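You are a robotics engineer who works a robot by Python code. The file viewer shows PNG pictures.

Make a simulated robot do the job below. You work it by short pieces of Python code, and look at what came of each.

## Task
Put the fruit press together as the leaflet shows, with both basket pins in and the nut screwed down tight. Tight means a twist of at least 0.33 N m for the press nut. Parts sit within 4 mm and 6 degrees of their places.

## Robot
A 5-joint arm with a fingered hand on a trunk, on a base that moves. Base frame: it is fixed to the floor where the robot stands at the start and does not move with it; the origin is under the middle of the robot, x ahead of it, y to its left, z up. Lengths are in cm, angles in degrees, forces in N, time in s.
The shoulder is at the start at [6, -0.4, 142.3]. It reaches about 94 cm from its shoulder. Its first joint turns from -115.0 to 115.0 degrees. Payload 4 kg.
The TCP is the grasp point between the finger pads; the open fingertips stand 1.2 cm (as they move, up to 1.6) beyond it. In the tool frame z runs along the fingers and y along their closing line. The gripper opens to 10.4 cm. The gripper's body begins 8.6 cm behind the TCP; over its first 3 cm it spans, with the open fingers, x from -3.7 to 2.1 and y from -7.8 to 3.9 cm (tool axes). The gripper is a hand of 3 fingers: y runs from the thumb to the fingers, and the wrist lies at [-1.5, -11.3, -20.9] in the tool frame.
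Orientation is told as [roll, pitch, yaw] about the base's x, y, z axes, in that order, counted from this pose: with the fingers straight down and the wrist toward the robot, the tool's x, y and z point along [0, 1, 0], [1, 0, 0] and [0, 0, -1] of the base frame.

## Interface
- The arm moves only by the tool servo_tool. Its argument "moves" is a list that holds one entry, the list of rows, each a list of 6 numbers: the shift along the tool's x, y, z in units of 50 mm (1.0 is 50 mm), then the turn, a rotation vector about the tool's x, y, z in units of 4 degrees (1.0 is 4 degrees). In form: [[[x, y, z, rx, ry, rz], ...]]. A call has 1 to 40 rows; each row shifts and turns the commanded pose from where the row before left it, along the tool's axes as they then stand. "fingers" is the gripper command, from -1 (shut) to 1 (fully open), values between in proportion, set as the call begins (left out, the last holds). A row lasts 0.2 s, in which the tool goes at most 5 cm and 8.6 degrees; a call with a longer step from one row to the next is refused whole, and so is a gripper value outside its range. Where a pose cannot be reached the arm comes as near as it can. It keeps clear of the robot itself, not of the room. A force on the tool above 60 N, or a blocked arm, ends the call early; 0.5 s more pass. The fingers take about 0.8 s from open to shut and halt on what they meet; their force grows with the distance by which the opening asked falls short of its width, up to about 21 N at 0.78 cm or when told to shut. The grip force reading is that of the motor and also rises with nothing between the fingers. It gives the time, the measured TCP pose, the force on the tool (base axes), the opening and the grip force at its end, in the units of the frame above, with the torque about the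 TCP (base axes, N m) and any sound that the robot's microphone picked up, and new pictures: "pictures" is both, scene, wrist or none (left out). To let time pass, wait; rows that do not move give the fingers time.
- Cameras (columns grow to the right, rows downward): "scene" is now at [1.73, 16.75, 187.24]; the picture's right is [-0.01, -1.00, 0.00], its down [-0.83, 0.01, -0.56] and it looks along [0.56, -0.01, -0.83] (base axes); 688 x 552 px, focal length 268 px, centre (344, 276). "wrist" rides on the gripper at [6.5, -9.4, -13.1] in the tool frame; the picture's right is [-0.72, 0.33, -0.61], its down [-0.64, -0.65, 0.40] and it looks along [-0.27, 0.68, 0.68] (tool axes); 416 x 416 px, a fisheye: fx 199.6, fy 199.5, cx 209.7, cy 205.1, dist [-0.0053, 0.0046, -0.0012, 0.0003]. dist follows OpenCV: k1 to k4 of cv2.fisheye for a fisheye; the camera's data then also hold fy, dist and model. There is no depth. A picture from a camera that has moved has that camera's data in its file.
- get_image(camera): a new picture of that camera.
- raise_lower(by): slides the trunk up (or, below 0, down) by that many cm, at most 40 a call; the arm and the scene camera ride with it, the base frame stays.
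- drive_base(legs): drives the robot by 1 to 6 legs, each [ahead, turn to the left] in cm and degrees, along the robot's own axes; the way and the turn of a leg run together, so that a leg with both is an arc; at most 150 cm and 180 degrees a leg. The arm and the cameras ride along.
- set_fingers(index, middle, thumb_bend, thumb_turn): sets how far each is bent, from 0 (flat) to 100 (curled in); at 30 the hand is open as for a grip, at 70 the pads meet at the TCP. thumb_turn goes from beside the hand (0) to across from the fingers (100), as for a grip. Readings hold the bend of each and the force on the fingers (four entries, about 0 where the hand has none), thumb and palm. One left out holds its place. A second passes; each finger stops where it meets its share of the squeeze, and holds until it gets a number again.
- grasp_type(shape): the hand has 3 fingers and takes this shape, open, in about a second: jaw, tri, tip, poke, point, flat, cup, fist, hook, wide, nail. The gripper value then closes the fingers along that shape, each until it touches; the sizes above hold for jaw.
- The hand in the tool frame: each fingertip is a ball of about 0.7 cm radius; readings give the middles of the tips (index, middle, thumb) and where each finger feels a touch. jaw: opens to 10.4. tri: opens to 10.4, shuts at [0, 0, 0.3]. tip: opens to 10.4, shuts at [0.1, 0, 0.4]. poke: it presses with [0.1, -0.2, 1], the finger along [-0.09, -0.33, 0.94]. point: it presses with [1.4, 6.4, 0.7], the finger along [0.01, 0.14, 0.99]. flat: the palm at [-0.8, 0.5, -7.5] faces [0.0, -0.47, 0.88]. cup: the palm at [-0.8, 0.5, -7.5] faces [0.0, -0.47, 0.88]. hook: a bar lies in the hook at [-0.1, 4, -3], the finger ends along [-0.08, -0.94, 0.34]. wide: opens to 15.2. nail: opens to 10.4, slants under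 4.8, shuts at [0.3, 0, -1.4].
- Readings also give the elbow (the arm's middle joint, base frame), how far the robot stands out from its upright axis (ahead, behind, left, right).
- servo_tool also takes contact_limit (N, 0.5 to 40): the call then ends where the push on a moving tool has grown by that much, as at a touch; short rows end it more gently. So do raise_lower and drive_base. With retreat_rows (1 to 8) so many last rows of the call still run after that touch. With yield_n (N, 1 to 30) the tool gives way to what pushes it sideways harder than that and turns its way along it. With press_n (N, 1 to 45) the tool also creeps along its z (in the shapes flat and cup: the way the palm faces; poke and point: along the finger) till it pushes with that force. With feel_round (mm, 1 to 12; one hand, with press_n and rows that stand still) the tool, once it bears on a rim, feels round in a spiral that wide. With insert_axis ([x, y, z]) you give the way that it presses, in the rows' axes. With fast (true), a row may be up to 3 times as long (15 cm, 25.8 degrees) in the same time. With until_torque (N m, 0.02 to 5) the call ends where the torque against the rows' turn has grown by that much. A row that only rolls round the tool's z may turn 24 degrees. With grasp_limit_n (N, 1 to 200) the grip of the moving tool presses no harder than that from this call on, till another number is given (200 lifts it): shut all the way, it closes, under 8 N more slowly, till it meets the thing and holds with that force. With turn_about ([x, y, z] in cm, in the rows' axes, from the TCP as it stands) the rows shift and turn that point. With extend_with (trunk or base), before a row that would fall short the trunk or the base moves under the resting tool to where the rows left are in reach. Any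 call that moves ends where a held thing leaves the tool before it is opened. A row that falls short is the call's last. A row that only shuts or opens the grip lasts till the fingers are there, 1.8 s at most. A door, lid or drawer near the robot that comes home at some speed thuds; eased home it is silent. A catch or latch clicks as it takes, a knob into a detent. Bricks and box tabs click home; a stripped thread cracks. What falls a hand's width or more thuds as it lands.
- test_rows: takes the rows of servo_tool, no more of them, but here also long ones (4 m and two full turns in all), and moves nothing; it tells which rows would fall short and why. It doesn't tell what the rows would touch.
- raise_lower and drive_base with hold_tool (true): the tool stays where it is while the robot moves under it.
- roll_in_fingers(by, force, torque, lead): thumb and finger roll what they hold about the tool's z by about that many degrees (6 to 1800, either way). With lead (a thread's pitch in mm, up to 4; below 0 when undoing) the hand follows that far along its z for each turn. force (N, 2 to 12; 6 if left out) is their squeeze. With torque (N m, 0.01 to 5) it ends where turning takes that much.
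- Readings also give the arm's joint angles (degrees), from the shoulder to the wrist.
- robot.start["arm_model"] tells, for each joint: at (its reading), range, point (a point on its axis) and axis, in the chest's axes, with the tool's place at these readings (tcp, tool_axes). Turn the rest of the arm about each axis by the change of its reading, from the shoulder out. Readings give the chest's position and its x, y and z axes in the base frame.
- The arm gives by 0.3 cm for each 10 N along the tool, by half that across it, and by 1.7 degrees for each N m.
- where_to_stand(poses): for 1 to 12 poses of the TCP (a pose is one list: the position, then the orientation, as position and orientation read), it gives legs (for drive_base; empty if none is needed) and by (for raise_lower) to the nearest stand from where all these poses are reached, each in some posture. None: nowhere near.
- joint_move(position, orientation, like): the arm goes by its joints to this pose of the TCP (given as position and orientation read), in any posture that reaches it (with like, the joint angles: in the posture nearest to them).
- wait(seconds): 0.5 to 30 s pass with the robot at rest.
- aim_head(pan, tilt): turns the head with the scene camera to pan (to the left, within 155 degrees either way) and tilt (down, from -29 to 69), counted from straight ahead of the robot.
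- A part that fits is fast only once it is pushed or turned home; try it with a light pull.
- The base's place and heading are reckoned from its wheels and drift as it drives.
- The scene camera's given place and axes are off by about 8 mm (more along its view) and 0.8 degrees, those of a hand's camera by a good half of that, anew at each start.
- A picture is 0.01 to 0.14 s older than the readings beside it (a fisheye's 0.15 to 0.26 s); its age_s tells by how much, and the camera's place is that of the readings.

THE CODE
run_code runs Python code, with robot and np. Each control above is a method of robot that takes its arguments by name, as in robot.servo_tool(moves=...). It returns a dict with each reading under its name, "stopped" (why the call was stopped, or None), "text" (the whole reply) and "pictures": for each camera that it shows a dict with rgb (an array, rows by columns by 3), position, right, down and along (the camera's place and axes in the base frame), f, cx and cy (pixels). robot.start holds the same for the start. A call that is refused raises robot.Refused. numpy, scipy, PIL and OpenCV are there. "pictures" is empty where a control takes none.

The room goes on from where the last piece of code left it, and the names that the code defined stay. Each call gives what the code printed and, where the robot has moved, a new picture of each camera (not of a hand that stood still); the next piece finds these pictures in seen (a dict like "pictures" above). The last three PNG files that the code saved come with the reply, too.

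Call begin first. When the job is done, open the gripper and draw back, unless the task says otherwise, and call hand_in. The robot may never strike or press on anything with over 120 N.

Request:
begin()

```text
The code runs in /workdir/runs/start0.
time: 0.0
position: [34.94, 2.85, 75.27]
orientation: [9.8, -56.7, -4.8]
contact_force: [-0.2, 0.5, -1.0]
moment: [0.02, -0.01, -0.01]
grip_width: 10.34
grasp_force: 0.1
shape: jaw
bend: [30.0, 30.0, 30.0, 97.0]
finger forces: [0.1, 0.0, 0.0, 0.0, 0.1, 0.1]
fingertips: [[0.61, 5.87, 0.33], [-1.12, 5.88, 0.4], [0.05, -5.87, 0.15]]
joint angles: [-3.0, 148.4, 0.0, 52.6, 0.0, -115.1, 5.4]
elbow: [20.59, 0.51, 111.44]
trunk travel left (down, up): [-93.6, 5.4]
robot x, y, heading: [0.11, -0.2, 0.2]
stands out: [39.6, 28.6, 32.6, 32.6]
chest position: [0.01, -0.43, 142.33]
chest axes: [[1.0, 0.0004, 0.0], [-0.0004, 1.0, -0.0001], [0.0, 0.0001, 1.0]]
head pan, tilt: [-0.9, 55.6]
at 0 s; pictures: scene, wrist
```

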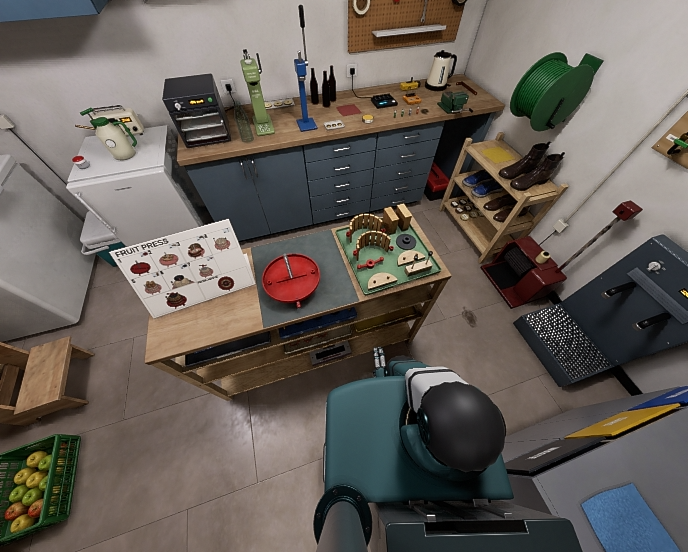

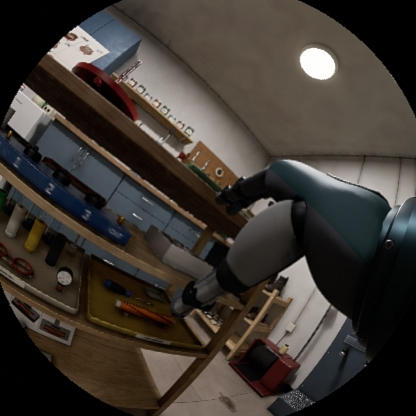

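```python
import numpy as np, cv2, json
from PIL import Image
s=robot.start
for k,v in s.items():
    if k!='pictures': print(k, v)
for c,p in s['pictures'].items():
    print(c,{k:v for k,v in p.items() if k!='rgb'})
im=Image.fromarray(s['pictures']['scene']['rgb'])
im.crop((100,190,280,330)).resize((1260,980),Image.LANCZOS).save('a.png')
im.crop((250,190,450,330)).resize((1400,980),Image.LANCZOS).save('b.png')
print([m for m in dir(robot) if not m.startswith('_')])
```

```text
stopped None
text time: 0.0
position: [34.94, 2.85, 75.27]
orientation: [9.8, -56.7, -4.8]
contact_force: [-0.2, 0.5, -1.0]
moment: [0.02, -0.01, -0.01]
grip_width: 10.34
grasp_force: 0.1
shape: jaw
bend: [30.0, 30.0, 30.0, 97.0]
finger forces: [0.1, 0.0, 0.0, 0.0, 0.1, 0.1]
fingertips: [[0.61, 5.87, 0.33], [-1.12, 5.88, 0.4], [0.05, -5.87, 0.15]]
joint angles: [-3.0, 148.4, 0.0, 52.6, 0.0, -115.1, 5.4]
elbow: [20.59, 0.51, 111.44]
trunk travel left (down, up): [-93.6, 5.4]
robot x, y, heading: [0.11, -0.2, 0.2]
stands out: [39.6, 28.6, 32.6, 32.6]
chest position: [0.01, -0.43, 142.33]
chest axes: [[1.0, 0.0004, 0.0], [-0.0004, 1.0, -0.0001], [0.0, 0.0001, 1.0]]
head pan, tilt: [-0.9, 55.6]
time 0.0
position [34.94, 2.85, 75.27]
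orientation [9.8, -56.7, -4.8]
contact_force [-0.2, 0.5, -1.0]
moment [0.02, -0.01, -0.01]
grip_width 10.34
grasp_force 0.1
shape jaw
bend [30.0, 30.0, 30.0, 97.0]
finger forces [0.1, 0.0, 0.0, 0.0, 0.1, 0.1]
fingertips [[0.61, 5.87, 0.33], [-1.12, 5.88, 0.4], [0.05, -5.87, 0.15]]
joint angles [-3.0, 148.4, 0.0, 52.6, 0.0, -115.1, 5.4]
elbow [20.59, 0.51, 111.44]
trunk travel left (down, up) [-93.6, 5.4]
robot x, y, heading [0.11, -0.2, 0.2]
stands out [39.6, 28.6, 32.6, 32.6]
chest position [0.01, -0.43, 142.33]
chest axes [[1.0, 0.0004, 0.0], [-0.0004, 1.0, -0.0001], [0.0, 0.0001, 1.0]]
head pan, tilt [-0.9, 55.6]
arm_model {'at': [-3.02, 148.42, 0.0, 52.59, 0.0, -115.13, 5.37], 'range': [[-112.0, 112.0], [-18.0, 155.0], [0.0, 0.0], [2.0, 147.0], [0.0, 0.0], [-115.0, 115.0], [-172.0, 172.0]], 'point': [[6.0, -0.01, -9.99], [6.0, -0.01, 0.01], [11.32, 0.27, -8.67], [20.57, 0.76, -30.86], [19.99, 0.73, -42.79], [11.36, 0.28, -65.31], [18.33, 0.64, -64.8]], 'axis': [[0.0, 0.0001, -1.0], [-0.0527, 0.9986, 0.0001], [0.0, 0.0, 0.0], [-0.0527, 0.9986, 0.0001], [0.0, 0.0, 0.0], [-0.0527, 0.9986, 0.0001], [0.996, 0.0526, 0.0719]], 'slides': [False, False, False, False, False, False, False], 'tcp': [34.95, 3.36, -66.98], 'tool_axes': [[-0.0592, 0.9939, 0.0935], [0.5463, -0.0461, 0.8363], [0.8355, 0.1006, -0.5402]]}
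scene {'position': array([  1.73,  16.75, 187.24]), 'right': array([-1.460e-02, -9.999e-01,  1.000e-04]), 'down': array([-0.8255,  0.012 , -0.5643]), 'along': array([ 0.5642, -0.0083, -0.8256]), 'f': 267.9, 'cx': 344.0, 'cy': 276.0, 'age_s': 0.034}
wrist {'position': array([18.45,  8.55, 75.24]), 'right': array([-0.2918, -0.7915,  0.537 ]), 'down': array([ 0.0183, -0.5659, -0.8243]), 'along': array([ 0.9563, -0.2307,  0.1797]), 'f': 199.6, 'cx': 209.7, 'cy': 205.1, 'fy': 199.5, 'dist': array([-0.0053,  0.0046, -0.0012,  0.0003]), 'model': 'fisheye', 'age_s': 0.224}
['Refused', 'start']
at 0 s; pictures: a.png, b.png
```

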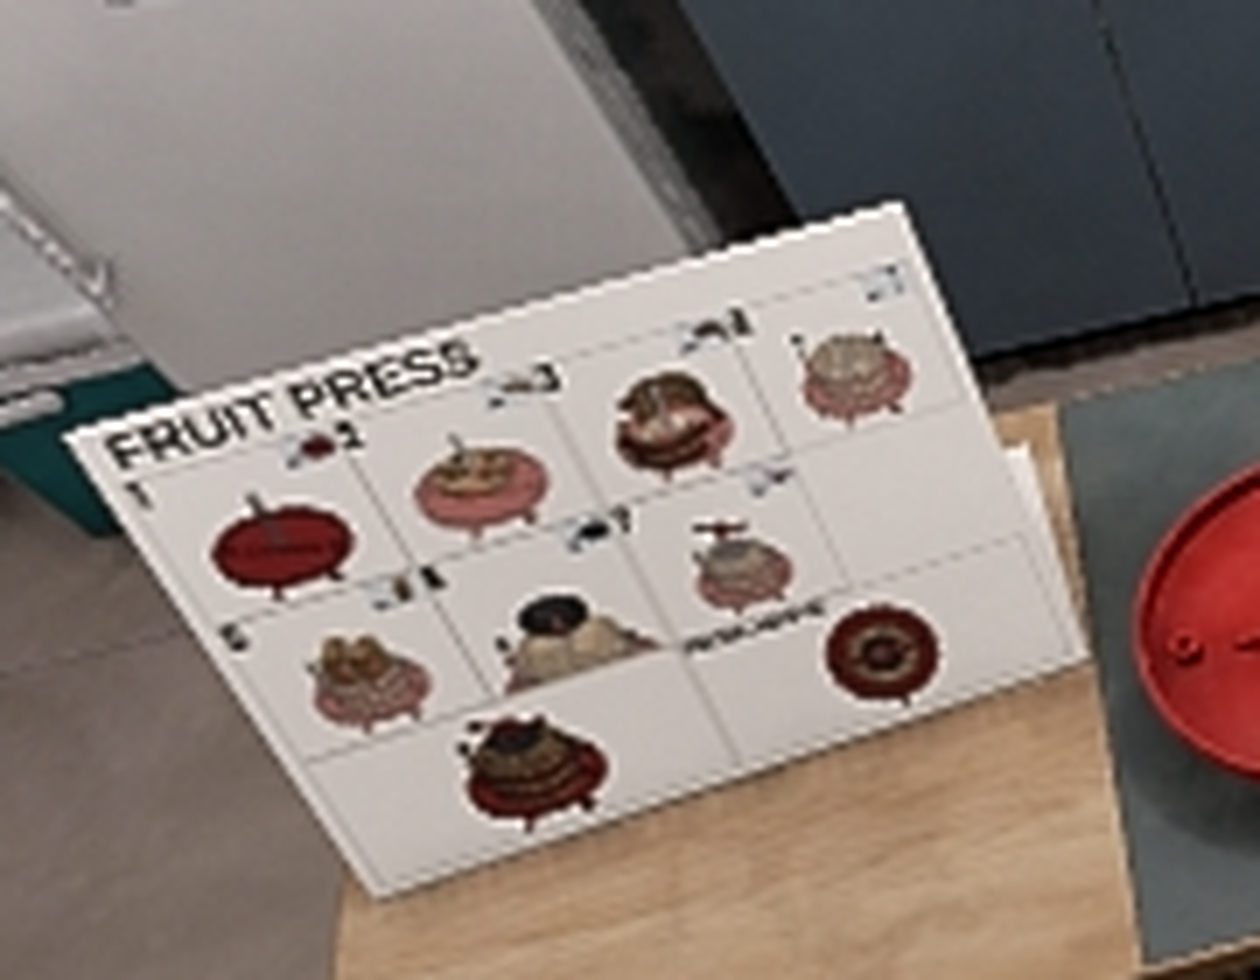

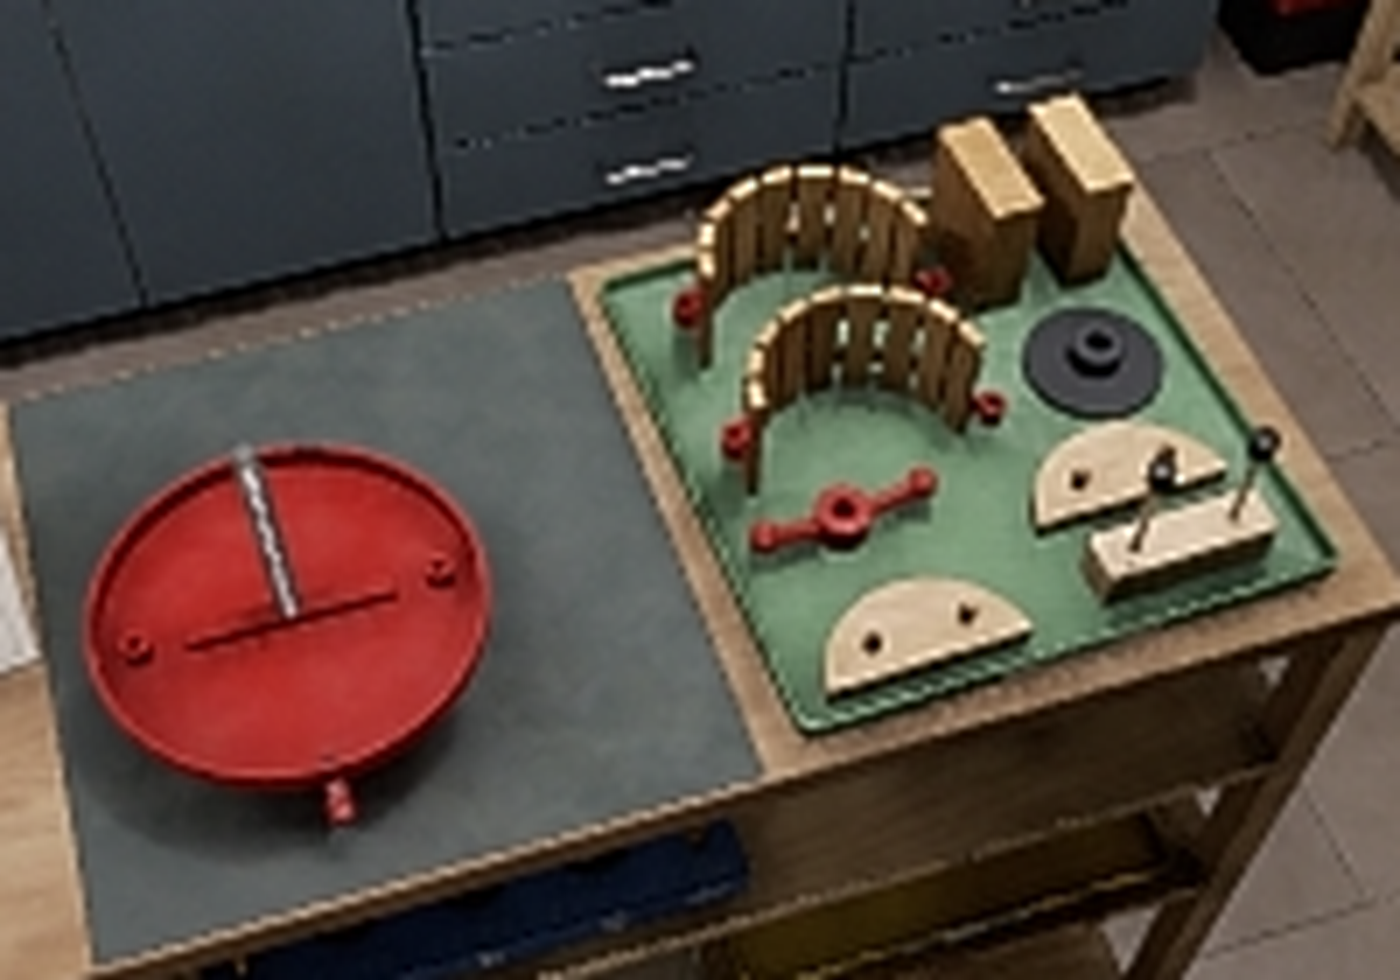

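```python
src = r'''
import numpy as np, cv2
from PIL import Image, ImageDraw
from scipy.spatial.transform import Rotation as Rot
from scipy.optimize import least_squares
np.set_printoptions(precision=2, suppress=True, linewidth=160)
R0=np.array([[0,1,0],[1,0,0],[0,0,-1.]]).T
def o2R(o): return Rot.from_euler('xyz',o,degrees=True).as_matrix()@R0
def R2o(R): return Rot.from_matrix(R@R0.T).as_euler('xyz',degrees=True)
def ray(p,u,v):
    x=(u-p['cx'])/p['f']; y=(v-p['cy'])/p.get('fy',p['f'])
    if p.get('model')=='fisheye':
        td=np.hypot(x,y); k=p['dist']; t=td
        for i in range(10):
            t=td/(1+k[0]*t**2+k[1]*t**4+k[2]*t**6+k[3]*t**8)
        s=np.sin(t)/max(td,1e-9)
        d=p['right']*x*s+p['down']*y*s+p['along']*np.cos(t)
    else:
        d=p['right']*x+p['down']*y+p['along']
    return d/np.linalg.norm(d)
def proj(p,X):
    X=np.asarray(X,float); d=X-p['position']
    x=d@p['right']; y=d@p['down']; z=d@p['along']
    if p.get('model')=='fisheye':
        r=np.hypot(x,y); t=np.arctan2(r,z); k=p['dist']
        td=t*(1+k[0]*t**2+k[1]*t**4+k[2]*t**6+k[3]*t**8)
        s=td/np.maximum(r,1e-9)
        return np.stack([p['cx']+p['f']*x*s,p['cy']+p['fy']*y*s],-1)
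    return np.stack([p['cx']+p['f']*x/z,p['cy']+p['f']*y/z],-1)
def onz(p,u,v,z):
    d=ray(p,u,v); return p['position']+d*(z-p['position'][2])/d[2]
def tri(obs):
    A=np.zeros((3,3)); b=np.zeros(3)
    for p,u,v in obs:
        d=ray(p,u,v); M=np.eye(3)-np.outer(d,d); A+=M; b+=M@p['position']
    X=np.linalg.solve(A,b)
    return X,[np.round(proj(p,X)-[u,v],1) for p,u,v in obs]
def crop(p,box,name,sc=None,grid=10,pts=None,gam=1.0):
    rgb=p['rgb'] if isinstance(p,dict) else p
    if gam!=1.0: rgb=(255*(rgb/255.)**gam).astype(np.uint8)
    x0,y0,x1,y1=[int(b) for b in box]
    if sc is None: sc=max(1,int(1100/max(x1-x0,y1-y0)))
    im=Image.fromarray(rgb).crop((x0,y0,x1,y1)).resize(((x1-x0)*sc,(y1-y0)*sc),Image.BICUBIC)
    d=ImageDraw.Draw(im)
    if grid:
        for x in range((x0//grid+1)*grid,x1,grid):
            X=(x-x0+.5)*sc; d.line([(X,0),(X,8)],fill=(255,255,0)); d.text((X-8,9),str(x),fill=(255,255,0))
        for y in range((y0//grid+1)*grid,y1,grid):
            Y=(y-y0+.5)*sc; d.line([(0,Y),(8,Y)],fill=(255,255,0)); d.text((9,Y-5),str(y),fill=(255,255,0))
    if pts is not None:
        for u,v in np.reshape(pts,(-1,2)):
            X=(u-x0+.5)*sc; Y=(v-y0+.5)*sc
            d.ellipse([X-1.5,Y-1.5,X+1.5,Y+1.5],fill=(0,255,255))
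    im.save(name)
'''
open('h.py','w').write(src); exec(src)
AM=robot.start['arm_model']
def fk_chest(q,allpts=False):
    T=np.eye(4); pts=[]
    for i in range(7):
        a=np.array(AM['axis'][i]); p=np.array(AM['point'][i])
        pts.append(T[:3,:3]@p+T[:3,3])
        if np.linalg.norm(a)<.5: continue
        R=Rot.from_rotvec(a/np.linalg.norm(a)*np.radians(q[i]-AM['at'][i])).as_matrix()
        M=np.eye(4); M[:3,:3]=R; M[:3,3]=p-R@p; T=T@M
    P=T[:3,:3]@np.array(AM['tcp'])+T[:3,3]; R=T[:3,:3]@np.array(AM['tool_axes']).T
    return (P,R,pts) if allpts else (P,R)
P,R=fk_chest(AM['at']); print(P,R2o(R)); print(o2R(s['orientation']).T)
print('roll axis in tool',R.T@np.array(AM['axis'][6]), 'wrist pt',R.T@(np.array(AM['point'][5])-P),R.T@(np.array(AM['point'][6])-P))
for q in ([0,0,0,0,0,0,0],[0,90,0,0,0,0,0],[0,60,0,60,0,0,0],[0,45,0,90,0,0,0]):
    P,R,pts=fk_chest(q,True); print(q,P,R2o(R),np.array(pts)[[1,3,5]].tolist())
p=s['pictures']['scene']
for z in (75,80,85,90):
    print(z,[onz(p,u,v,z).round(1).tolist() for u,v in [(145,363),(452,278),(405,205),(290,279)]])
# floor at legs
print(onz(p,229,400,0),onz(p,411,343,0))
```

```text
[ 34.95   3.36 -66.98] [  9.82 -56.75  -4.83]
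[[-0.06  0.99  0.09]
 [ 0.55 -0.05  0.84]
 [ 0.83  0.1  -0.54]]
roll axis in tool [0.  0.6 0.8] wrist pt [ -1.51 -11.35 -20.92] [ -1.52  -7.13 -15.34]
[0, 0, 0, 0, 0, 0, 0] [ 9.52  1.49 92.95] [ 179.99  -37.   -179.99] [[6.000052684540252, -0.010001388794766197, 0.009999999861119668], [9.736850605102827, -0.015344189290450283, 33.94922528205284], [5.995014693981531, -0.016361728911716666, 69.4154861926543]]
[0, 90, 0, 0, 0, 0, 0] [98.94  1.5  -3.51] [  0.01 -53.    -0.01] [[6.000052684540252, -0.010001388794766197, 0.009999999861119668], [39.9392783593498, -0.011087219923438418, -3.726798016531955], [75.40553914788602, -0.00829943807000555, 0.015038151422345436]]
[0, 60, 0, 60, 0, 0, 0] [ 88.47   1.5  -15.57] [  0.01 -23.    -0.  ] [[6.000052684540252, -0.010001388794766197, 0.009999999861119668], [37.26068325222257, -0.012879623872178447, 13.743450703404218], [69.84628400154027, -0.008312017008093864, -0.7491544089637268]]
[0, 45, 0, 90, 0, 0, 0] [ 74.52   1.5  -20.2 ] [ 0.01 -8.   -0.  ] [[6.000052684540252, -0.010001388794766197, 0.009999999861119668], [32.6410244436673, -0.013717025227267032, 21.366341210926294], [60.3653354558353, -0.008432229721053897, -1.0662143940759474]]
75 [[35.9, 98.9, 75.0], [76.4, -38.9, 75.0], [131.2, -23.0, 75.0], [77.0, 42.8, 75.0]]
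80 [[34.4, 95.2, 80.0], [73.1, -36.4, 80.0], [125.4, -21.2, 80.0], [73.6, 41.7, 80.0]]
85 [[32.8, 91.6, 85.0], [69.8, -33.9, 85.0], [119.6, -19.4, 85.0], [70.3, 40.5, 85.0]]
90 [[31.3, 87.9, 90.0], [66.4, -31.5, 90.0], [113.9, -17.7, 90.0], [66.9, 39.4, 90.0]]
[34.18 90.22  0.  ] [ 70.31 -32.71   0.  ]
at 0 s; pictures: none, as the robot has not moved
```

```python
src2 = r'''
S={'r':robot.start}
def upd(r):
    if 'position' in r: S['r']=r
    return r
def pose():
    r=S['r']; return np.array(r['position'],float),o2R(r['orientation'])
def chest():
    r=S['r']; return np.array(r['chest position'],float),np.array(r['chest axes'],float).T
def q7(q): return [q[0],q[1],0,q[2],0,q[3],q[4]]
def q5():
    j=S['r']['joint angles']; return np.array([j[0],j[1],j[3],j[5],j[6]],float)
LO=np.array([-112,-18,2,-115,-172.]); HI=np.array([112,155,147,115,172.])
def fk(q,ch=None):
    c,C=ch or chest(); P,R=fk_chest(q7(q)); return c+C@P,C@R
def ik(P,zd=None,q0=None,ch=None,pr=None,ax=(0,0,1),lim=True):
    # zd: direction of tool axis ax; or pr=(sum of pitch joints, roll)
    q0=q5() if q0 is None else np.array(q0,float)
    def f(q):
        p,R=fk(q,ch)
        if pr is not None: e=np.array([q[1]+q[2]+q[3]-pr[0],q[4]-pr[1]])*0.5
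        else: e=(R@np.array(ax,float)-np.array(zd,float)/np.linalg.norm(zd))*30
        return np.r_[p-P,e]
    if lim: o=least_squares(f,np.clip(q0,LO+.01,HI-.01),bounds=(LO,HI))
    else: o=least_squares(f,q0)
    return o.x,np.linalg.norm(o.fun)
def rows_from(poses,P=None,R=None):
    if P is None: P,R=pose()
    rows=[]
    for P1,R1 in poses:
        rows.append([float(v) for v in np.r_[R.T@(P1-P)/5,Rot.from_matrix(R.T@R1).as_rotvec(degrees=True)/4]]); P,R=P1,R1
    return rows
def path(P1,zd=(0,0,-1),pr=None,step=3.,astep=5.,n=None,ax=(0,0,1)):
    P0,Rc=pose(); q=q5(); P1=np.array(P1,float)
    if pr is None:
        qe,e=ik(P1,zd,ax=ax); pr=(qe[1]+qe[2]+qe[3],qe[4])
    else: qe,e=ik(P1,pr=pr)
    if e>0.3: print('IK residual',e,qe)
    pr0=np.array([q[1]+q[2]+q[3],q[4]]); pr=np.array(pr,float)
    if n is None: n=int(max(1,np.ceil(np.linalg.norm(P1-P0)/step),np.ceil((np.abs(pr-pr0).sum()+abs(qe[0]-q[0]))/astep)))
    out=[]; worst=0
    for i in range(1,n+1):
        t=i/n; Pt=P0+(P1-P0)*t
        q,e=ik(Pt,pr=pr0+(pr-pr0)*t,q0=q); worst=max(worst,e)
        out.append((Pt,fk(q)[1]))
    if worst>0.3: print('path residual',worst)
    return out
def show(r=None):
    r=r or S['r']
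    print('t',r['time'],'P',r['position'],'o',r['orientation'],'F',r['contact_force'],'M',r['moment'],'w',r['grip_width'],'gf',r['grasp_force'],'ff',r.get('finger forces'),'q',q5(),'stop',r.get('stopped'))
    known=('time','position','orientation','contact_force','moment','grip_width','grasp_force','shape','bend','finger forces','fingertips','joint angles','elbow','trunk travel','robot x','stands out','chest','head pan')
    for l in r['text'].split('\n'):
        if l and not l.startswith(known): print('   |',l)
def servo(rows,quiet=False,**k):
    r=upd(robot.servo_tool(moves=[rows],**k))
    if not quiet or r['stopped']: show(r)
    return r
def go(P1,zd=(0,0,-1),pr=None,step=3.,astep=5.,n=None,ax=(0,0,1),quiet=False,**k):
    rows=rows_from(path(P1,zd,pr,step,astep,n,ax))
    while len(rows)>40:
        r=servo(rows[:40],quiet=True,**k); rows=rows[40:]
        if r['stopped']: return r
    return servo(rows,quiet=quiet,**k)
def img(c):
    r=robot.get_image(camera=c); return r['pictures'][c]
'''
open('h2.py','w').write(src2); exec(src2)
rows=rows_from(path([45,2,112]))
print(len(rows)); print(robot.test_rows(moves=[rows])['text'])
for P,R in path([45,2,112]): print(P,R2o(R),ik(P,R[:,2])[0])
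```

```text
path residual 1.7721488777705454
13
would fall short: row 1, 2, 3, 4, 5, 6, 7, 8, 9, 10, 11, 12, 13 (row 1: joint 4 at its end (1 is at the shoulder); short by 2.8 cm and 5.0 degrees; another posture of the arm reaches the last pose; with extend_with the robot looks for a place from which the rows are in reach)
fingertips at the last pose, as now bent (base frame): [[50.8, 2.8, 111.8], [50.9, 1.1, 111.7], [39.1, 1.9, 111.8]]
path residual 1.7721488777705454
[35.71  2.78 78.1 ] [  8.18 -51.24  -3.74] [  -2.39  137.57   69.92 -115.      6.09]
[36.49  2.72 80.92] [  6.67 -45.95  -2.69] [  -2.33  127.46   85.71 -115.      5.42]
[37.26  2.65 83.75] [  5.54 -41.97  -2.  ] [  -2.32  119.77   96.99 -115.      4.54]
[38.04  2.59 86.57] [  4.68 -38.95  -1.52] [  -2.27  113.34  105.78 -115.      3.8 ]
[38.81  2.52 89.4 ] [  3.87 -35.05  -1.06] [  -2.16  106.03  114.2  -112.37    3.32]
[39.58  2.46 92.22] [  3.13 -30.68  -0.64] [  -2.04   98.01  121.96 -107.71    2.91]
[40.36  2.39 95.05] [  2.49 -26.31  -0.27] [  -1.92   89.57  128.7  -101.62    2.49]
[41.13  2.33 97.87] [  1.92 -21.93   0.05] [ -1.82  80.63 134.38 -93.97   2.07]
[ 41.9    2.26 100.7 ] [  1.42 -17.55   0.35] [ -1.71  71.18 138.89 -84.63   1.66]
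[ 42.68   2.2  103.52] [  0.98 -13.17   0.62] [ -1.61  61.41 142.08 -73.66   1.24]
[ 43.45   2.13 106.35] [ 0.6  -8.78  0.87] [ -1.52  51.68 143.82 -61.28   0.83]
[ 44.23   2.07 109.17] [ 0.28 -4.39  1.12] [ -1.43  42.54 144.06 -47.99   0.41]
[ 45.   2. 112.] [-0.    0.    1.37] [ -1.34  34.54 142.83 -34.36  -0.  ]
at 0 s; pictures: scene, wrist
```

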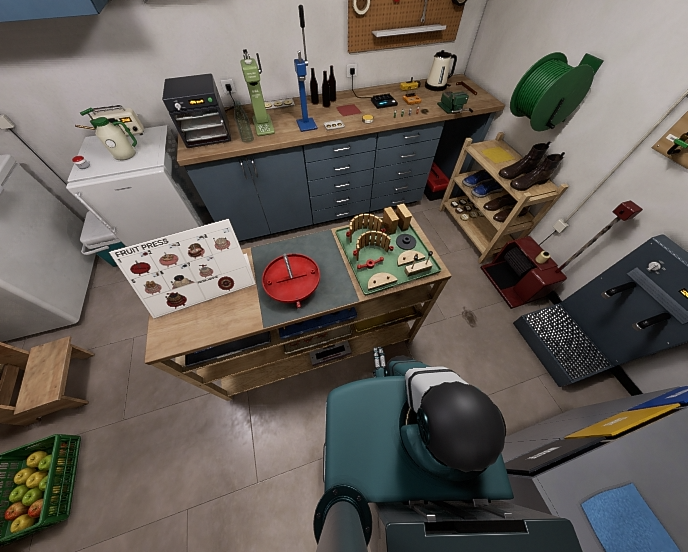

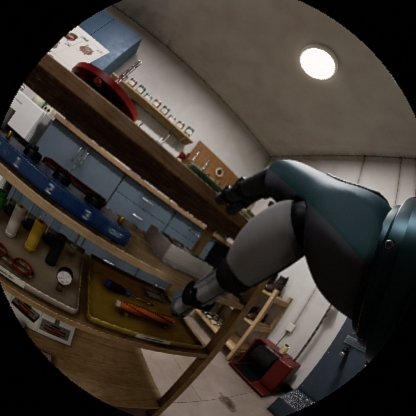

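```python
def jpath(qs,step=3.,astep=5.):
    q=q5(); out=[]
    for qe in qs:
        qe=np.array(qe,float)
        n=1
        while True:
            ps=[fk(q+(qe-q)*i/n) for i in range(n+1)]
            if all(np.linalg.norm(ps[i+1][0]-ps[i][0])<=step and np.degrees(Rot.from_matrix(ps[i][1].T@ps[i+1][1]).magnitude())<=astep for i in range(n)): break
            n+=1
        out+=ps[1:]; q=qe
    return out
qe,e=ik([48,2,112],(0,0,-1)); print(qe,e)
ps=jpath([[-3,135,62,-105,4],qe])
for P,R in ps: print(P,R2o(R))
print(robot.test_rows(moves=[rows_from(ps)])['text'])
```

```text
[ -1.24  35.72 137.61 -30.32  -0.  ] 5.010004235472822e-05
[37.3   3.03 75.45] [  8.88 -55.26  -4.07]
[39.56  3.13 75.68] [  7.98 -53.79  -3.34]
[41.74  3.22 76.01] [  7.13 -52.31  -2.66]
[43.83  3.31 76.46] [  6.34 -50.82  -2.04]
[46.58  3.38 77.23] [  5.7  -48.3   -1.63]
[49.1   3.44 78.21] [  5.13 -45.77  -1.28]
[51.38  3.47 79.39] [  4.61 -43.24  -0.97]
[53.42  3.48 80.75] [  4.13 -40.71  -0.7 ]
[55.19  3.48 82.28] [  3.69 -38.17  -0.46]
[56.69  3.45 83.95] [  3.29 -35.64  -0.25]
[57.92  3.42 85.76] [  2.92 -33.1   -0.07]
[58.85  3.36 87.67] [  2.58 -30.56   0.1 ]
[59.5   3.29 89.68] [  2.26 -28.02   0.24]
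[59.85  3.21 91.75] [  1.97 -25.47   0.38]
[59.91  3.12 93.88] [  1.69 -22.93   0.5 ]
[59.67  3.02 96.04] [  1.44 -20.38   0.61]
[59.14  2.9  98.2 ] [  1.2  -17.84   0.71]
[ 58.33   2.78 100.36] [  0.98 -15.29   0.8 ]
[ 57.24   2.66 102.48] [  0.78 -12.74   0.89]
[ 55.88   2.53 104.56] [  0.6  -10.2    0.97]
[ 54.26   2.4  106.57] [ 0.43 -7.65  1.05]
[ 52.4    2.26 108.49] [ 0.27 -5.1   1.12]
[ 50.31   2.13 110.3 ] [ 0.13 -2.55  1.2 ]
[ 48.   2. 112.] [-0.    0.    1.27]
every row is in reach
fingertips at the last pose, as now bent (base frame): [[53.8, 2.8, 111.8], [53.9, 1.1, 111.7], [42.1, 2.0, 111.9]]
at 0 s; pictures: scene, wrist
```

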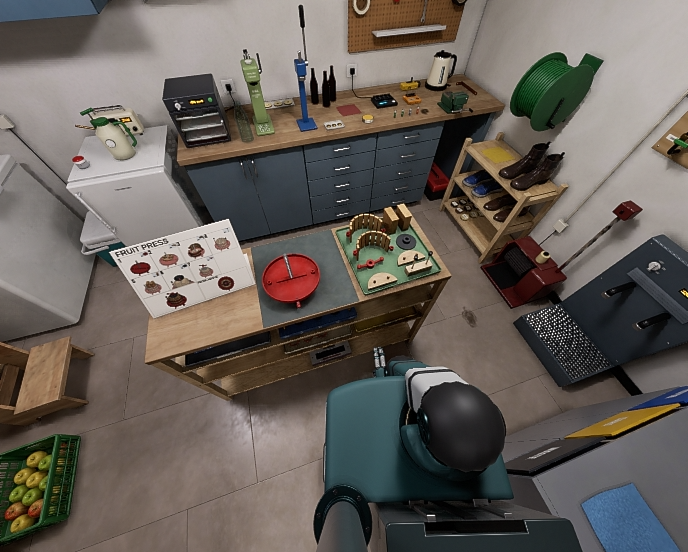

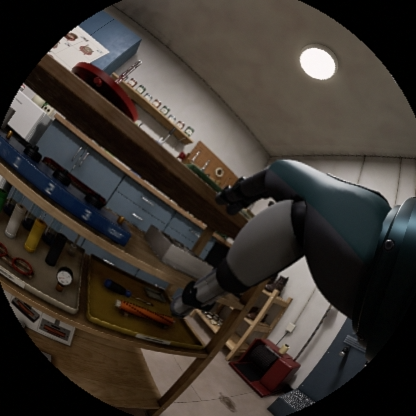

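```python
qs=[]
for P,pr in [([40,3,77],(93,4)),([42,2.5,85],(100,3)),([44,2.3,95],(116,2)),([46,2,104],(130,1)),([48,2,114],(143,0))]:
    q,e=ik(P,pr=pr); print(q,e); qs.append(q)
ps=jpath(qs); print(max(p[0][0] for p in ps),len(ps))
t=robot.test_rows(moves=[rows_from(ps)])['text']; print(t)
if 'every row' in t: r=servo(rows_from(ps)); print(fk(q5())[0],R2o(fk(q5())[1]))
```

```text
[  -2.81  134.99   68.27 -110.26    4.  ] 3.6241597746139513e-14
[  -1.96  115.16   96.88 -112.04    3.  ] 1.0058400026574543e-14
[ -1.64  86.85 125.24 -96.09   2.  ] 1.161453084591244e-11
[ -1.22  58.57 138.21 -66.78   1.  ] 7.33843453176936e-13
[ -1.24  31.71 138.59 -27.29   0.  ] 2.4649955639471434e-14
48.152676329209456 18
every row is in reach
fingertips at the last pose, as now bent (base frame): [[53.7, 2.8, 113.8], [53.9, 1.1, 113.7], [42.1, 2.0, 113.8]]
t 4.2 P [48.0, 2.0, 114.02] o [-0.1, 0.0, 1.3] F [0.5, -0.9, 0.3] M [-0.03, 0.01, 0.01] w 10.37 gf 0.0 ff [0.1, 0.1, 0.0, 0.1, 0.0, 0.1] q [ -1.2  31.4 138.7 -27.1  -0.1] stop None
   | joints allow a turn about the tool's z of: [0.0, 0.0]
[ 47.99   1.93 114.07] [-0.06  0.03  1.3 ]
at 4 s; pictures: scene, wrist
```

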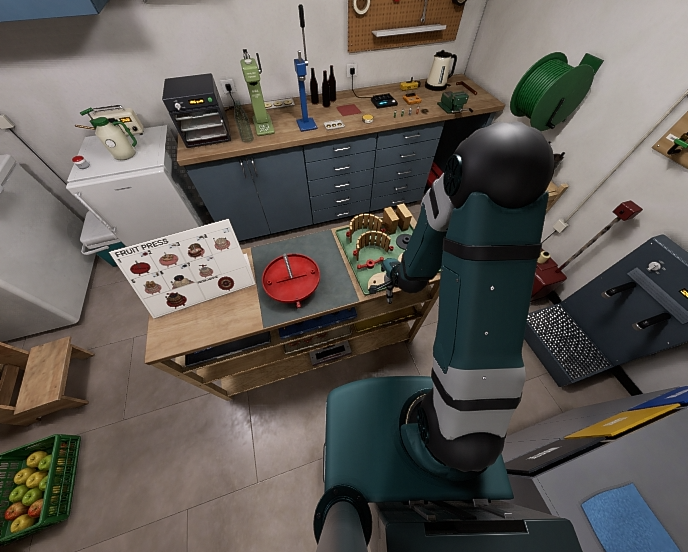

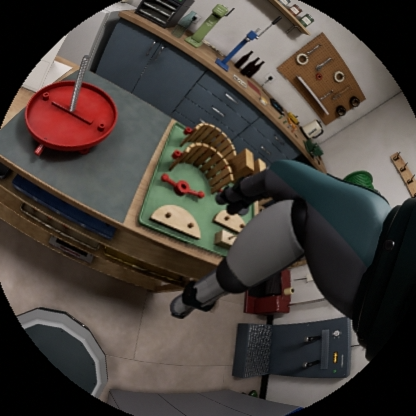

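```python
p0=s['pictures']['scene']
A=onz(p0,154,318,85);B=onz(p0,255,284,85); print(A,B,np.linalg.norm(A-B))
for z in (100,105,110,115):
    a=onz(p0,109,251,z);b=onz(p0,229,219,z); print(z,a,b,np.linalg.norm(a-b))
W1=seen['wrist']; 
r=go([44,52,125],pr=(135,0))
```

```text
[51.52 95.35 85.  ] [67.8 56.1 85. ] 42.49002412274567
100 [ 75.54 114.67 100.  ] [ 93.98  68.48 100.  ] 49.73829684043882
105 [ 71.31 109.06 105.  ] [ 88.69  65.51 105.  ] 46.88763792019357
110 [ 67.08 103.45 110.  ] [ 83.41  62.55 110.  ] 44.036978999948346
115 [ 62.85  97.84 115.  ] [ 78.12  59.58 115.  ] 41.18632007970311
t 8.4 P [43.76, 52.04, 125.12] o [0.2, -8.0, 52.8] F [0.8, 0.6, 0.6] M [0.0, -0.02, 0.0] w 10.37 gf 0.2 ff [0.0, 0.1, 0.1, 0.1, 0.1, 0.0] q [-52.8  36.8  99.3  -1.    0.1] stop None
   | joints allow a turn about the tool's z of: [0.0, 0.0]
at 8 s; pictures: scene, wrist
```

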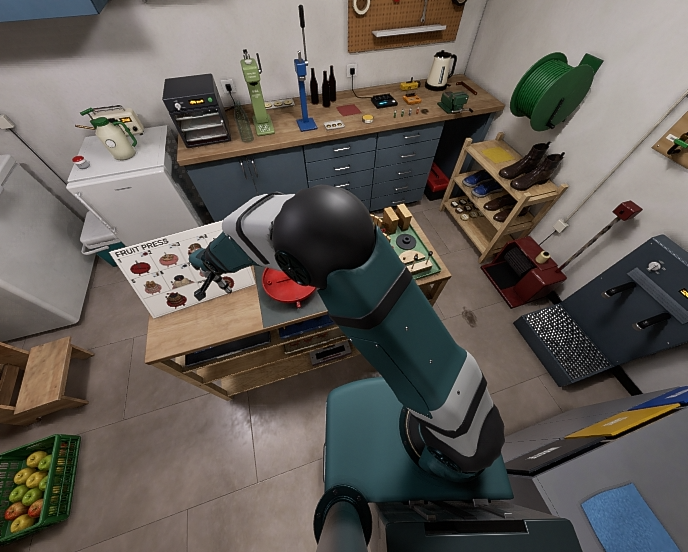

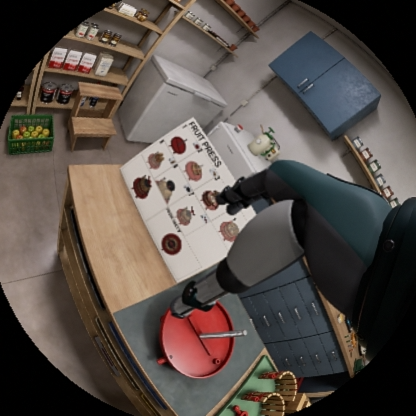

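```python
W2=seen['wrist']
print(tri([(p0,109,251),(W2,194,117)]))
print(tri([(p0,154,318),(W2,120,168)]))
print(tri([(p0,255,284),(W2,178,281)]))
print('table corner',tri([(p0,145,363),(W2,68,165)]))
print('spindle top',tri([(p0,285,255),(W2,246,333),(W1,87,56)]))
print('spindle foot',tri([(p0,291.5,278),(W2,200,336),(W1,72,111)]))
crop(W2,(110,100,290,290),'a.png')
```

```text
(array([ 65.14, 100.68, 112.45]), [array([ 0.2, -0.3]), array([-0.3, -0.1])])
(array([50.75, 94.15, 86.53]), [array([0. , 0.1]), array([ 0.1, -0. ])])
(array([66.38, 55.22, 87.42]), [array([-0.1, -0.3]), array([-0.4,  0.2])])
table corner (array([32.58, 90.96, 85.7 ]), [array([0.2, 0.1]), array([ 0.1, -0.2])])
spindle top (array([ 66.83,  38.06, 106.78]), [array([ 1.1, -0. ]), array([-1.2, -0.8]), array([ 0.1, -1.3])])
spindle foot (array([66.98, 38.19, 90.74]), [array([ 0.9, -0.1]), array([-0.3, -0.7]), array([-0.5, -0.5])])
at 8 s; pictures: a.png
```

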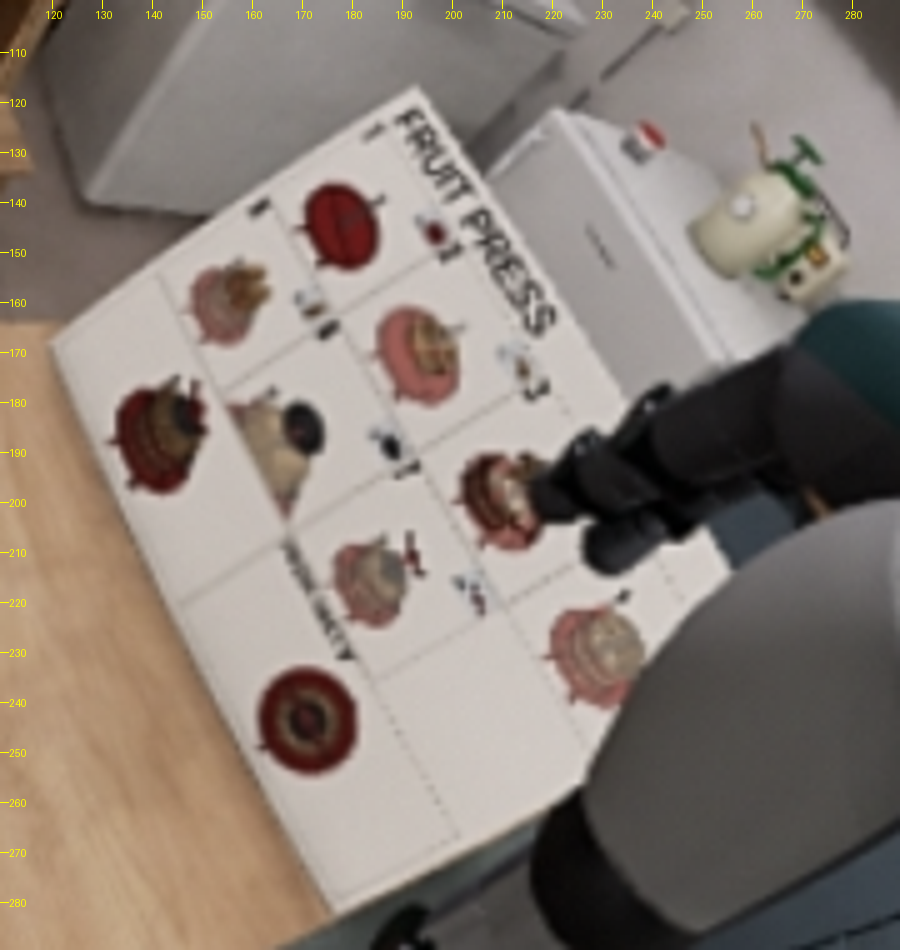

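```python
print(S['r']['text'])
P,R=pose(); w=seen['wrist']
CP=R.T@(w['position']-P); CR=R.T@np.array([w['right'],w['down'],w['along']]).T; print(CP,CR.T)
def camat(P,R):
    c=dict(w); c['position']=P+R@CP; M=R@CR; c['right'],c['down'],c['along']=M.T; return c
LA=np.array([50.75,94.15,86.5]); Lu=np.array([66.38,55.22,86.5])-LA; Lu/=np.linalg.norm(Lu)
Lv=np.array([65.14,100.68,112.45])-LA; Lv-=Lu*(Lv@Lu); print(np.linalg.norm(Lv)); Lv/=np.linalg.norm(Lv); Ln=np.cross(Lu,Lv); print(Ln)
HP=np.array([[0.6,5.9,.3,1.5],[-1.1,5.9,.4,1.5],[0,-6,.2,1.5],[0,6,-4,2],[0,3,-9,3],[0,-5,-8,3],[6.5,-9.4,-13.1,3.5],[-1.5,-7,-15.3,5],[-1.5,-11.3,-20.9,6]])
def viewopt(T,ch,d=14,clear=5):
    best=None
    for r0 in (-90,-45,0,45):
        def f(q):
            P,R=fk(q,ch); c=camat(P,R); X=P+HP[:,:3]@R.T
            uv=proj(c,T)
            e=[*(c['position']-(T+Ln*d))*0.3, max(0,uv[0]-150)*.2,max(0,90-uv[0])*.2,max(0,uv[1]-280)*.2,max(0,110-uv[1])*.2]
            e+=list(np.maximum(0,clear+HP[:,3]-(X-LA)@Ln)*5)+list(np.maximum(0,clear+HP[:,3]+86-X[:,2])*5)
            return np.array(e)
        o=least_squares(f,[-50,50,70,0,r0],bounds=(LO+5,HI-5))
        if best is None or o.cost<best.cost: best=o
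    return best.x,best.cost
c,C=chest()
for dz in (0,-15):
  for a,b in [(8,20),(21,20),(34,20),(8,9),(21,9),(34,8)]:
    T=LA+Lu*a+Lv*b; ch=(c+[0,0,dz],C); q,cost=viewopt(T,ch); P,R=fk(q,ch); cam=camat(P,R)
    print(dz,a,b,q,round(cost,1),P,np.linalg.norm(cam['position']-T).round(1),proj(cam,T))
```

```text
time: 8.4
position: [43.76, 52.04, 125.12]
orientation: [0.2, -8.0, 52.8]
contact_force: [0.8, 0.6, 0.6]
moment: [0.0, -0.02, 0.0]
grip_width: 10.37
grasp_force: 0.2
shape: jaw
bend: [30.0, 30.0, 30.0, 97.0]
finger forces: [0.0, 0.1, 0.1, 0.1, 0.1, 0.0]
fingertips: [[0.61, 5.87, 0.33], [-1.12, 5.88, 0.4], [0.05, -5.87, 0.15]]
joint angles: [-52.8, 36.8, 0.0, 99.3, 0.0, -1.0, 0.1]
elbow: [20.01, 17.93, 167.46]
joints allow a turn about the tool's z of: [0.0, 0.0]
trunk travel left (down, up): [-93.6, 5.4]
robot x, y, heading: [0.11, -0.2, 0.2]
stands out: [49.8, 28.6, 58.7, 32.6]
chest position: [-0.06, -0.45, 142.18]
chest axes: [[1.0, 0.0004, 0.0], [-0.0004, 1.0, 0.0002], [0.0, -0.0002, 1.0]]
head pan, tilt: [-0.9, 55.6]
[  6.36  -9.41 -13.11] [[-0.72  0.33 -0.61]
 [-0.64 -0.65  0.4 ]
 [-0.27  0.68  0.68]]
30.374788410350103
[-0.79 -0.32  0.52]
0 8 20 [-61.18 101.89  12.31  30.04 105.84] 22.5 [ 42.86  72.89 102.76] 34.6 [ 89.46 109.65]
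0 21 20 [-54.85 103.5   12.31  30.25 107.08] 10.1 [ 50.09  67.4  100.45] 27.9 [ 89.66 109.74]
0 34 20 [-44.71 102.96  12.31 -26.39 -29.47] 5.0 [ 69.83  62.25 115.85] 23.7 [ 89.51 264.13]
0 8 9 [-63.55 105.13  12.31  35.03 107.6 ] 21.7 [38.09 70.8  97.02] 34.3 [ 89.8  109.86]
0 21 9 [-54.59 108.2   12.3  -28.3  -34.57] 10.9 [ 56.89  69.97 108.62] 28.4 [ 89.27 261.38]
0 34 8 [-46.89 110.3   12.31 -28.4  -35.35] 3.9 [ 65.02  61.53 105.49] 22.8 [ 89.56 259.5 ]
-15 8 20 [-61.3   93.59  12.31  32.96 108.69] 15.7 [44.8  76.55 99.22] 30.6 [ 89.67 109.72]
-15 21 20 [-55.1   94.5   12.31  34.47 111.36] 5.4 [52.53 71.19 97.48] 23.7 [ 89.86 109.8 ]
-15 34 20 [-49.58  90.87  12.31  49.66 121.22] 1.8 [57.9  64.06 99.01] 19.9 [ 89.42 109.61]
-15 8 9 [-60.92  98.37  12.31 -27.82 -27.84] 15.0 [ 50.59  79.26 108.68] 30.1 [ 89.2  280.01]
-15 21 9 [-53.95  99.21  12.31 -25.89 -28.91] 4.9 [ 59.8   72.94 106.56] 23.0 [ 89.56 280.11]
-15 34 8 [-49.49  86.62  36.79 -29.75 -47.59] 1.7 [ 64.96  66.23 104.09] 19.5 [ 89.32 280.18]
at 8 s; pictures: none, as the robot has not moved
```

```python
r=upd(robot.aim_head(pan=-90,tilt=69)); H1=r['pictures']['scene']; Image.fromarray(H1['rgb']).save('a.png')
r=upd(robot.aim_head(pan=120,tilt=69)); H2=r['pictures']['scene']; Image.fromarray(H2['rgb']).save('b.png')
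r=upd(robot.aim_head(pan=0,tilt=60))
print(H1['position'],H2['position'],r['pictures']['scene']['position'])
```

```text
[ -6.    10.93 185.66] [ -8.97  22.06 185.66] [  1.19  16.89 186.67]
at 16 s; pictures: scene, wrist, a.png, b.png
```

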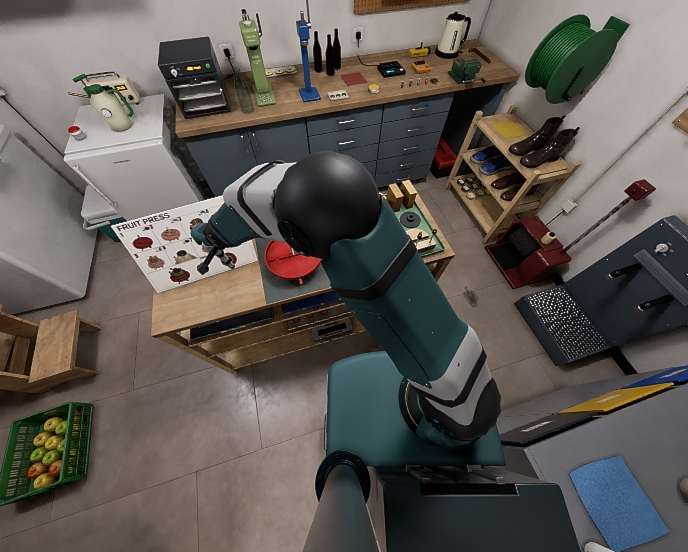

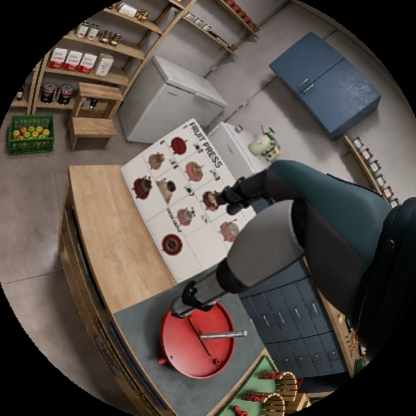

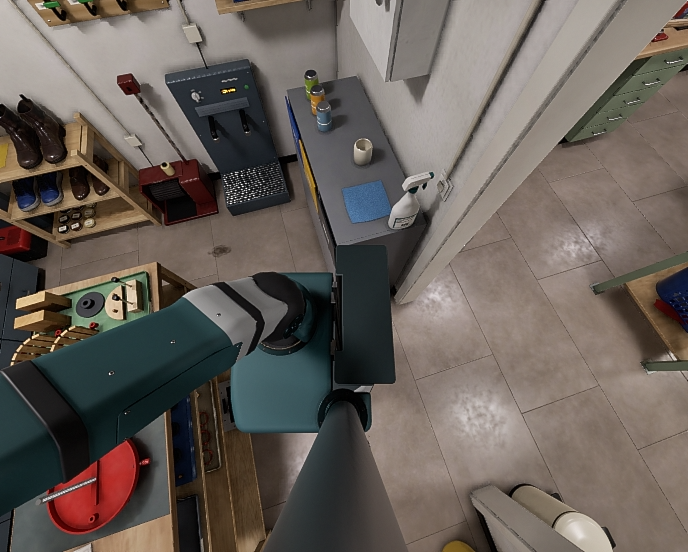

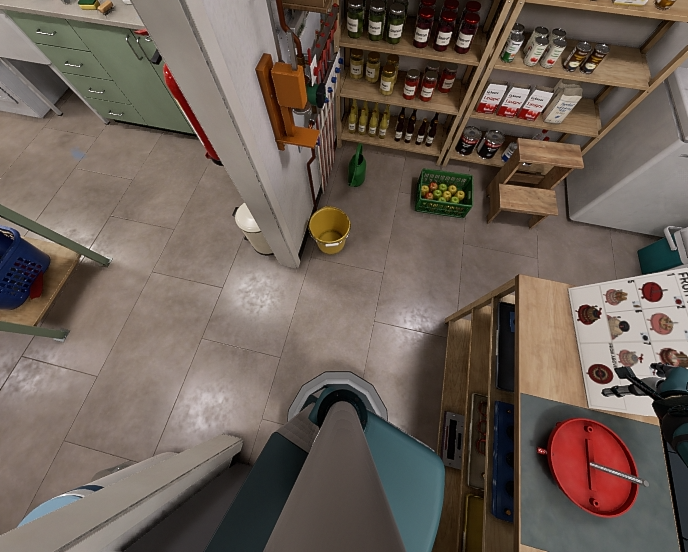

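```python
print('jamb R',onz(H1,398,303,0),onz(H2,243,463,0),'jamb L',onz(H2,297,266,0),onz(H2,280,264,0))
print('bucket',onz(H2,330,245,0),'crate',onz(H2,417,212,0),onz(H2,470,217,0),'stool',onz(H2,490,225,0),onz(H2,530,230,0))
print('cab',tri([(H1,337,245),(p0,535,478)]),[onz(H1,337,245,z) for z in (80,90)],[onz(H1,287,90,z) for z in (80,90)])
print('table',onz(H2,446,322,0),onz(H2,519,275,85.7),onz(H1,158,263,85.7))
print('polisher',onz(H1,232,214,0),onz(H1,290,200,0))
print('base outline',[onz(H2,u,v,20).round(0) for u,v in [(288,412),(300,385),(325,372),(352,372),(376,385),(388,412)]])
```

```text
jamb R [-44.62 -40.23   0.  ] [-37.6  -46.79   0.  ] jamb L [-79.54  73.73   0.  ] [-91.6  68.7   0. ]
bucket [-67.11 101.37  -0.  ] crate [-20.94 162.87  -0.  ] [ 18.37 179.91   0.  ] stool [ 34.92 180.74   0.  ] [ 64.04 192.15   0.  ]
cab (array([ -3.39, -38.5 ,  90.94]), [array([0.4, 1. ]), array([ 1.3, -0.7])]) [array([ -2.9 , -44.69,  80.  ]), array([ -3.19, -39.42,  90.  ])] [array([  26.98, -145.32,   80.  ]), array([  23.85, -130.53,   90.  ])]
table [33.96 89.97  0.  ] [32.33 90.9  85.7 ] [ 69.84 -33.44  85.7 ]
polisher [  85.42 -115.19    0.  ] [  39.08 -128.96   -0.  ]
base outline [array([-28.,  -8.,  20.]), array([-29.,   7.,  20.]), array([-21.,  20.,  20.]), array([-7., 28., 20.]), array([ 8., 29., 20.]), array([20., 20., 20.])]
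at 16 s; pictures: none, as the robot has not moved
```

```python
r=go([46,2,120],pr=(140,0))
def drive(legs,**k):
    r=upd(robot.drive_base(legs=legs,**k)); show(r); print('base',r['robot x, y, heading'],'out',r['stands out']); return r
r=drive([[10,0],[0,98],[46,0],[0,-70]])
```

```text
t 20.2 P [46.14, 2.3, 120.15] o [0.0, -3.1, 1.5] F [-0.1, 0.0, 0.4] M [0.02, -0.01, 0.01] w 10.37 gf 0.0 ff [0.0, 0.1, 0.0, 0.0, 0.0, 0.0] q [ -1.5  18.1 145.6 -23.8   0. ] stop None
   | joints allow a turn about the tool's z of: [0.0, 0.0]
t 30.7 P [41.69, 69.19, 120.0] o [0.1, -3.0, 30.7] F [0.1, -0.2, -0.1] M [0.0, -0.02, 0.0] w 10.37 gf 0.0 ff [0.0, 0.0, 0.0, 0.0, 0.1, 0.0] q [ -1.3  18.2 145.5 -23.8   0.3] stop None
base [2.42, 44.04, 29.7] out [53.5, 28.6, 32.6, 32.6]
at 31 s; pictures: scene, wrist
```

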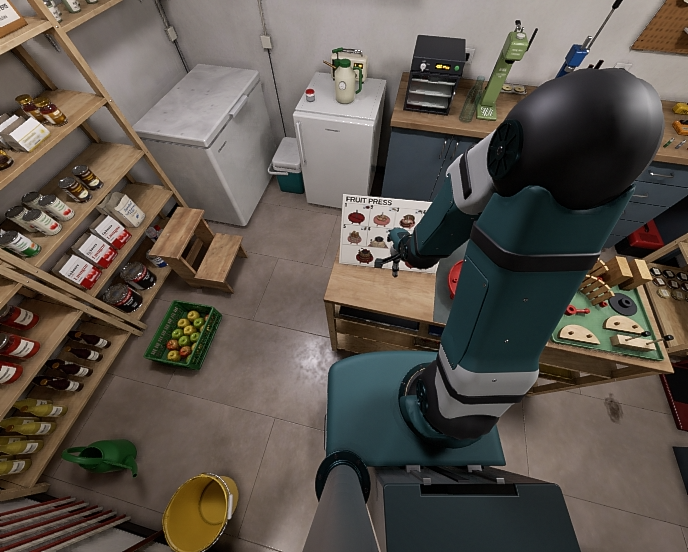

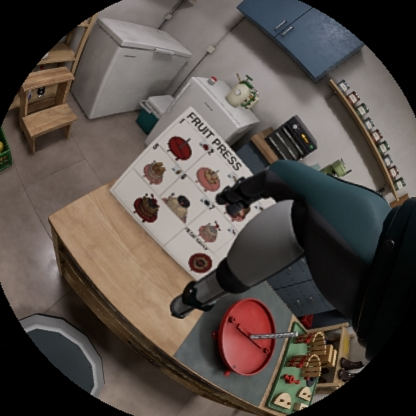

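```python
W3=seen['wrist']
print(proj(W3,np.array([LA,LA+Lu*42,LA+Lv*30.4,[32.4,90.9,85.7],[66.83,38.06,106.78]])))
def viewopt(T,ch,d=14,clear=5,q0=None):
    def f(q):
        P,R=fk(q,ch); c=camat(P,R); X=P+HP[:,:3]@R.T
        uv=proj(c,T)
        e=[*(c['position']-(T+Ln*d))*0.3, max(0,uv[0]-150)*.2,max(0,100-uv[0])*.2,max(0,uv[1]-260)*.2,max(0,130-uv[1])*.2]
        e+=list(np.maximum(0,clear+HP[:,3]-(X-LA)@Ln)*5)+list(np.maximum(0,clear+HP[:,3]+86-X[:,2])*5)
        return np.array(e)
    o=least_squares(f,[0,50,70,0,-20] if q0 is None else q0,bounds=(LO+5,HI-5))
    return o.x,o.cost
VQ=[]
for a,b in [(8,21),(21,21),(34,21),(31,7),(21,11),(8,9)]:
    T=LA+Lu*a+Lv*b; q,cost=viewopt(T,None); P,R=fk(q); cam=camat(P,R); VQ.append(q)
    print(a,b,q,round(cost,1),P,np.linalg.norm(cam['position']-T).round(1),proj(cam,T))
```

```text
[[108.76 184.72]
 [212.2  289.89]
 [190.67 102.09]
 [ 46.69 212.05]
 [296.08 327.93]]
8 21 [ -7.85  70.2   97.15 -81.13 -31.56] 2.3 [ 62.64  88.43 114.15] 19.7 [ 98.97 260.5 ]
21 21 [  -6.19   60.9    94.97    2.33 -167.  ] 2.3 [ 58.85  81.15 103.9 ] 19.9 [ 99.04 260.58]
34 21 [ 17.65  60.82 102.07  -4.09  77.76] 2.2 [ 60.73  62.33 101.01] 19.3 [ 98.97 129.42]
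31 7 [  -2.     73.18  110.05  -49.01 -154.78] 5.4 [55.51 73.14 98.25] 24.6 [103.71 200.83]
21 11 [  -3.54   81.53  100.64  -97.22 -104.19] 2.2 [ 60.37  76.94 109.41] 19.3 [ 98.97 129.42]
8 9 [ -22.5    72.7    92.61  -23.58 -124.18] 2.8 [48.65 93.36 97.35] 21.7 [ 99.37 257.7 ]
at 31 s; pictures: none, as the robot has not moved
```

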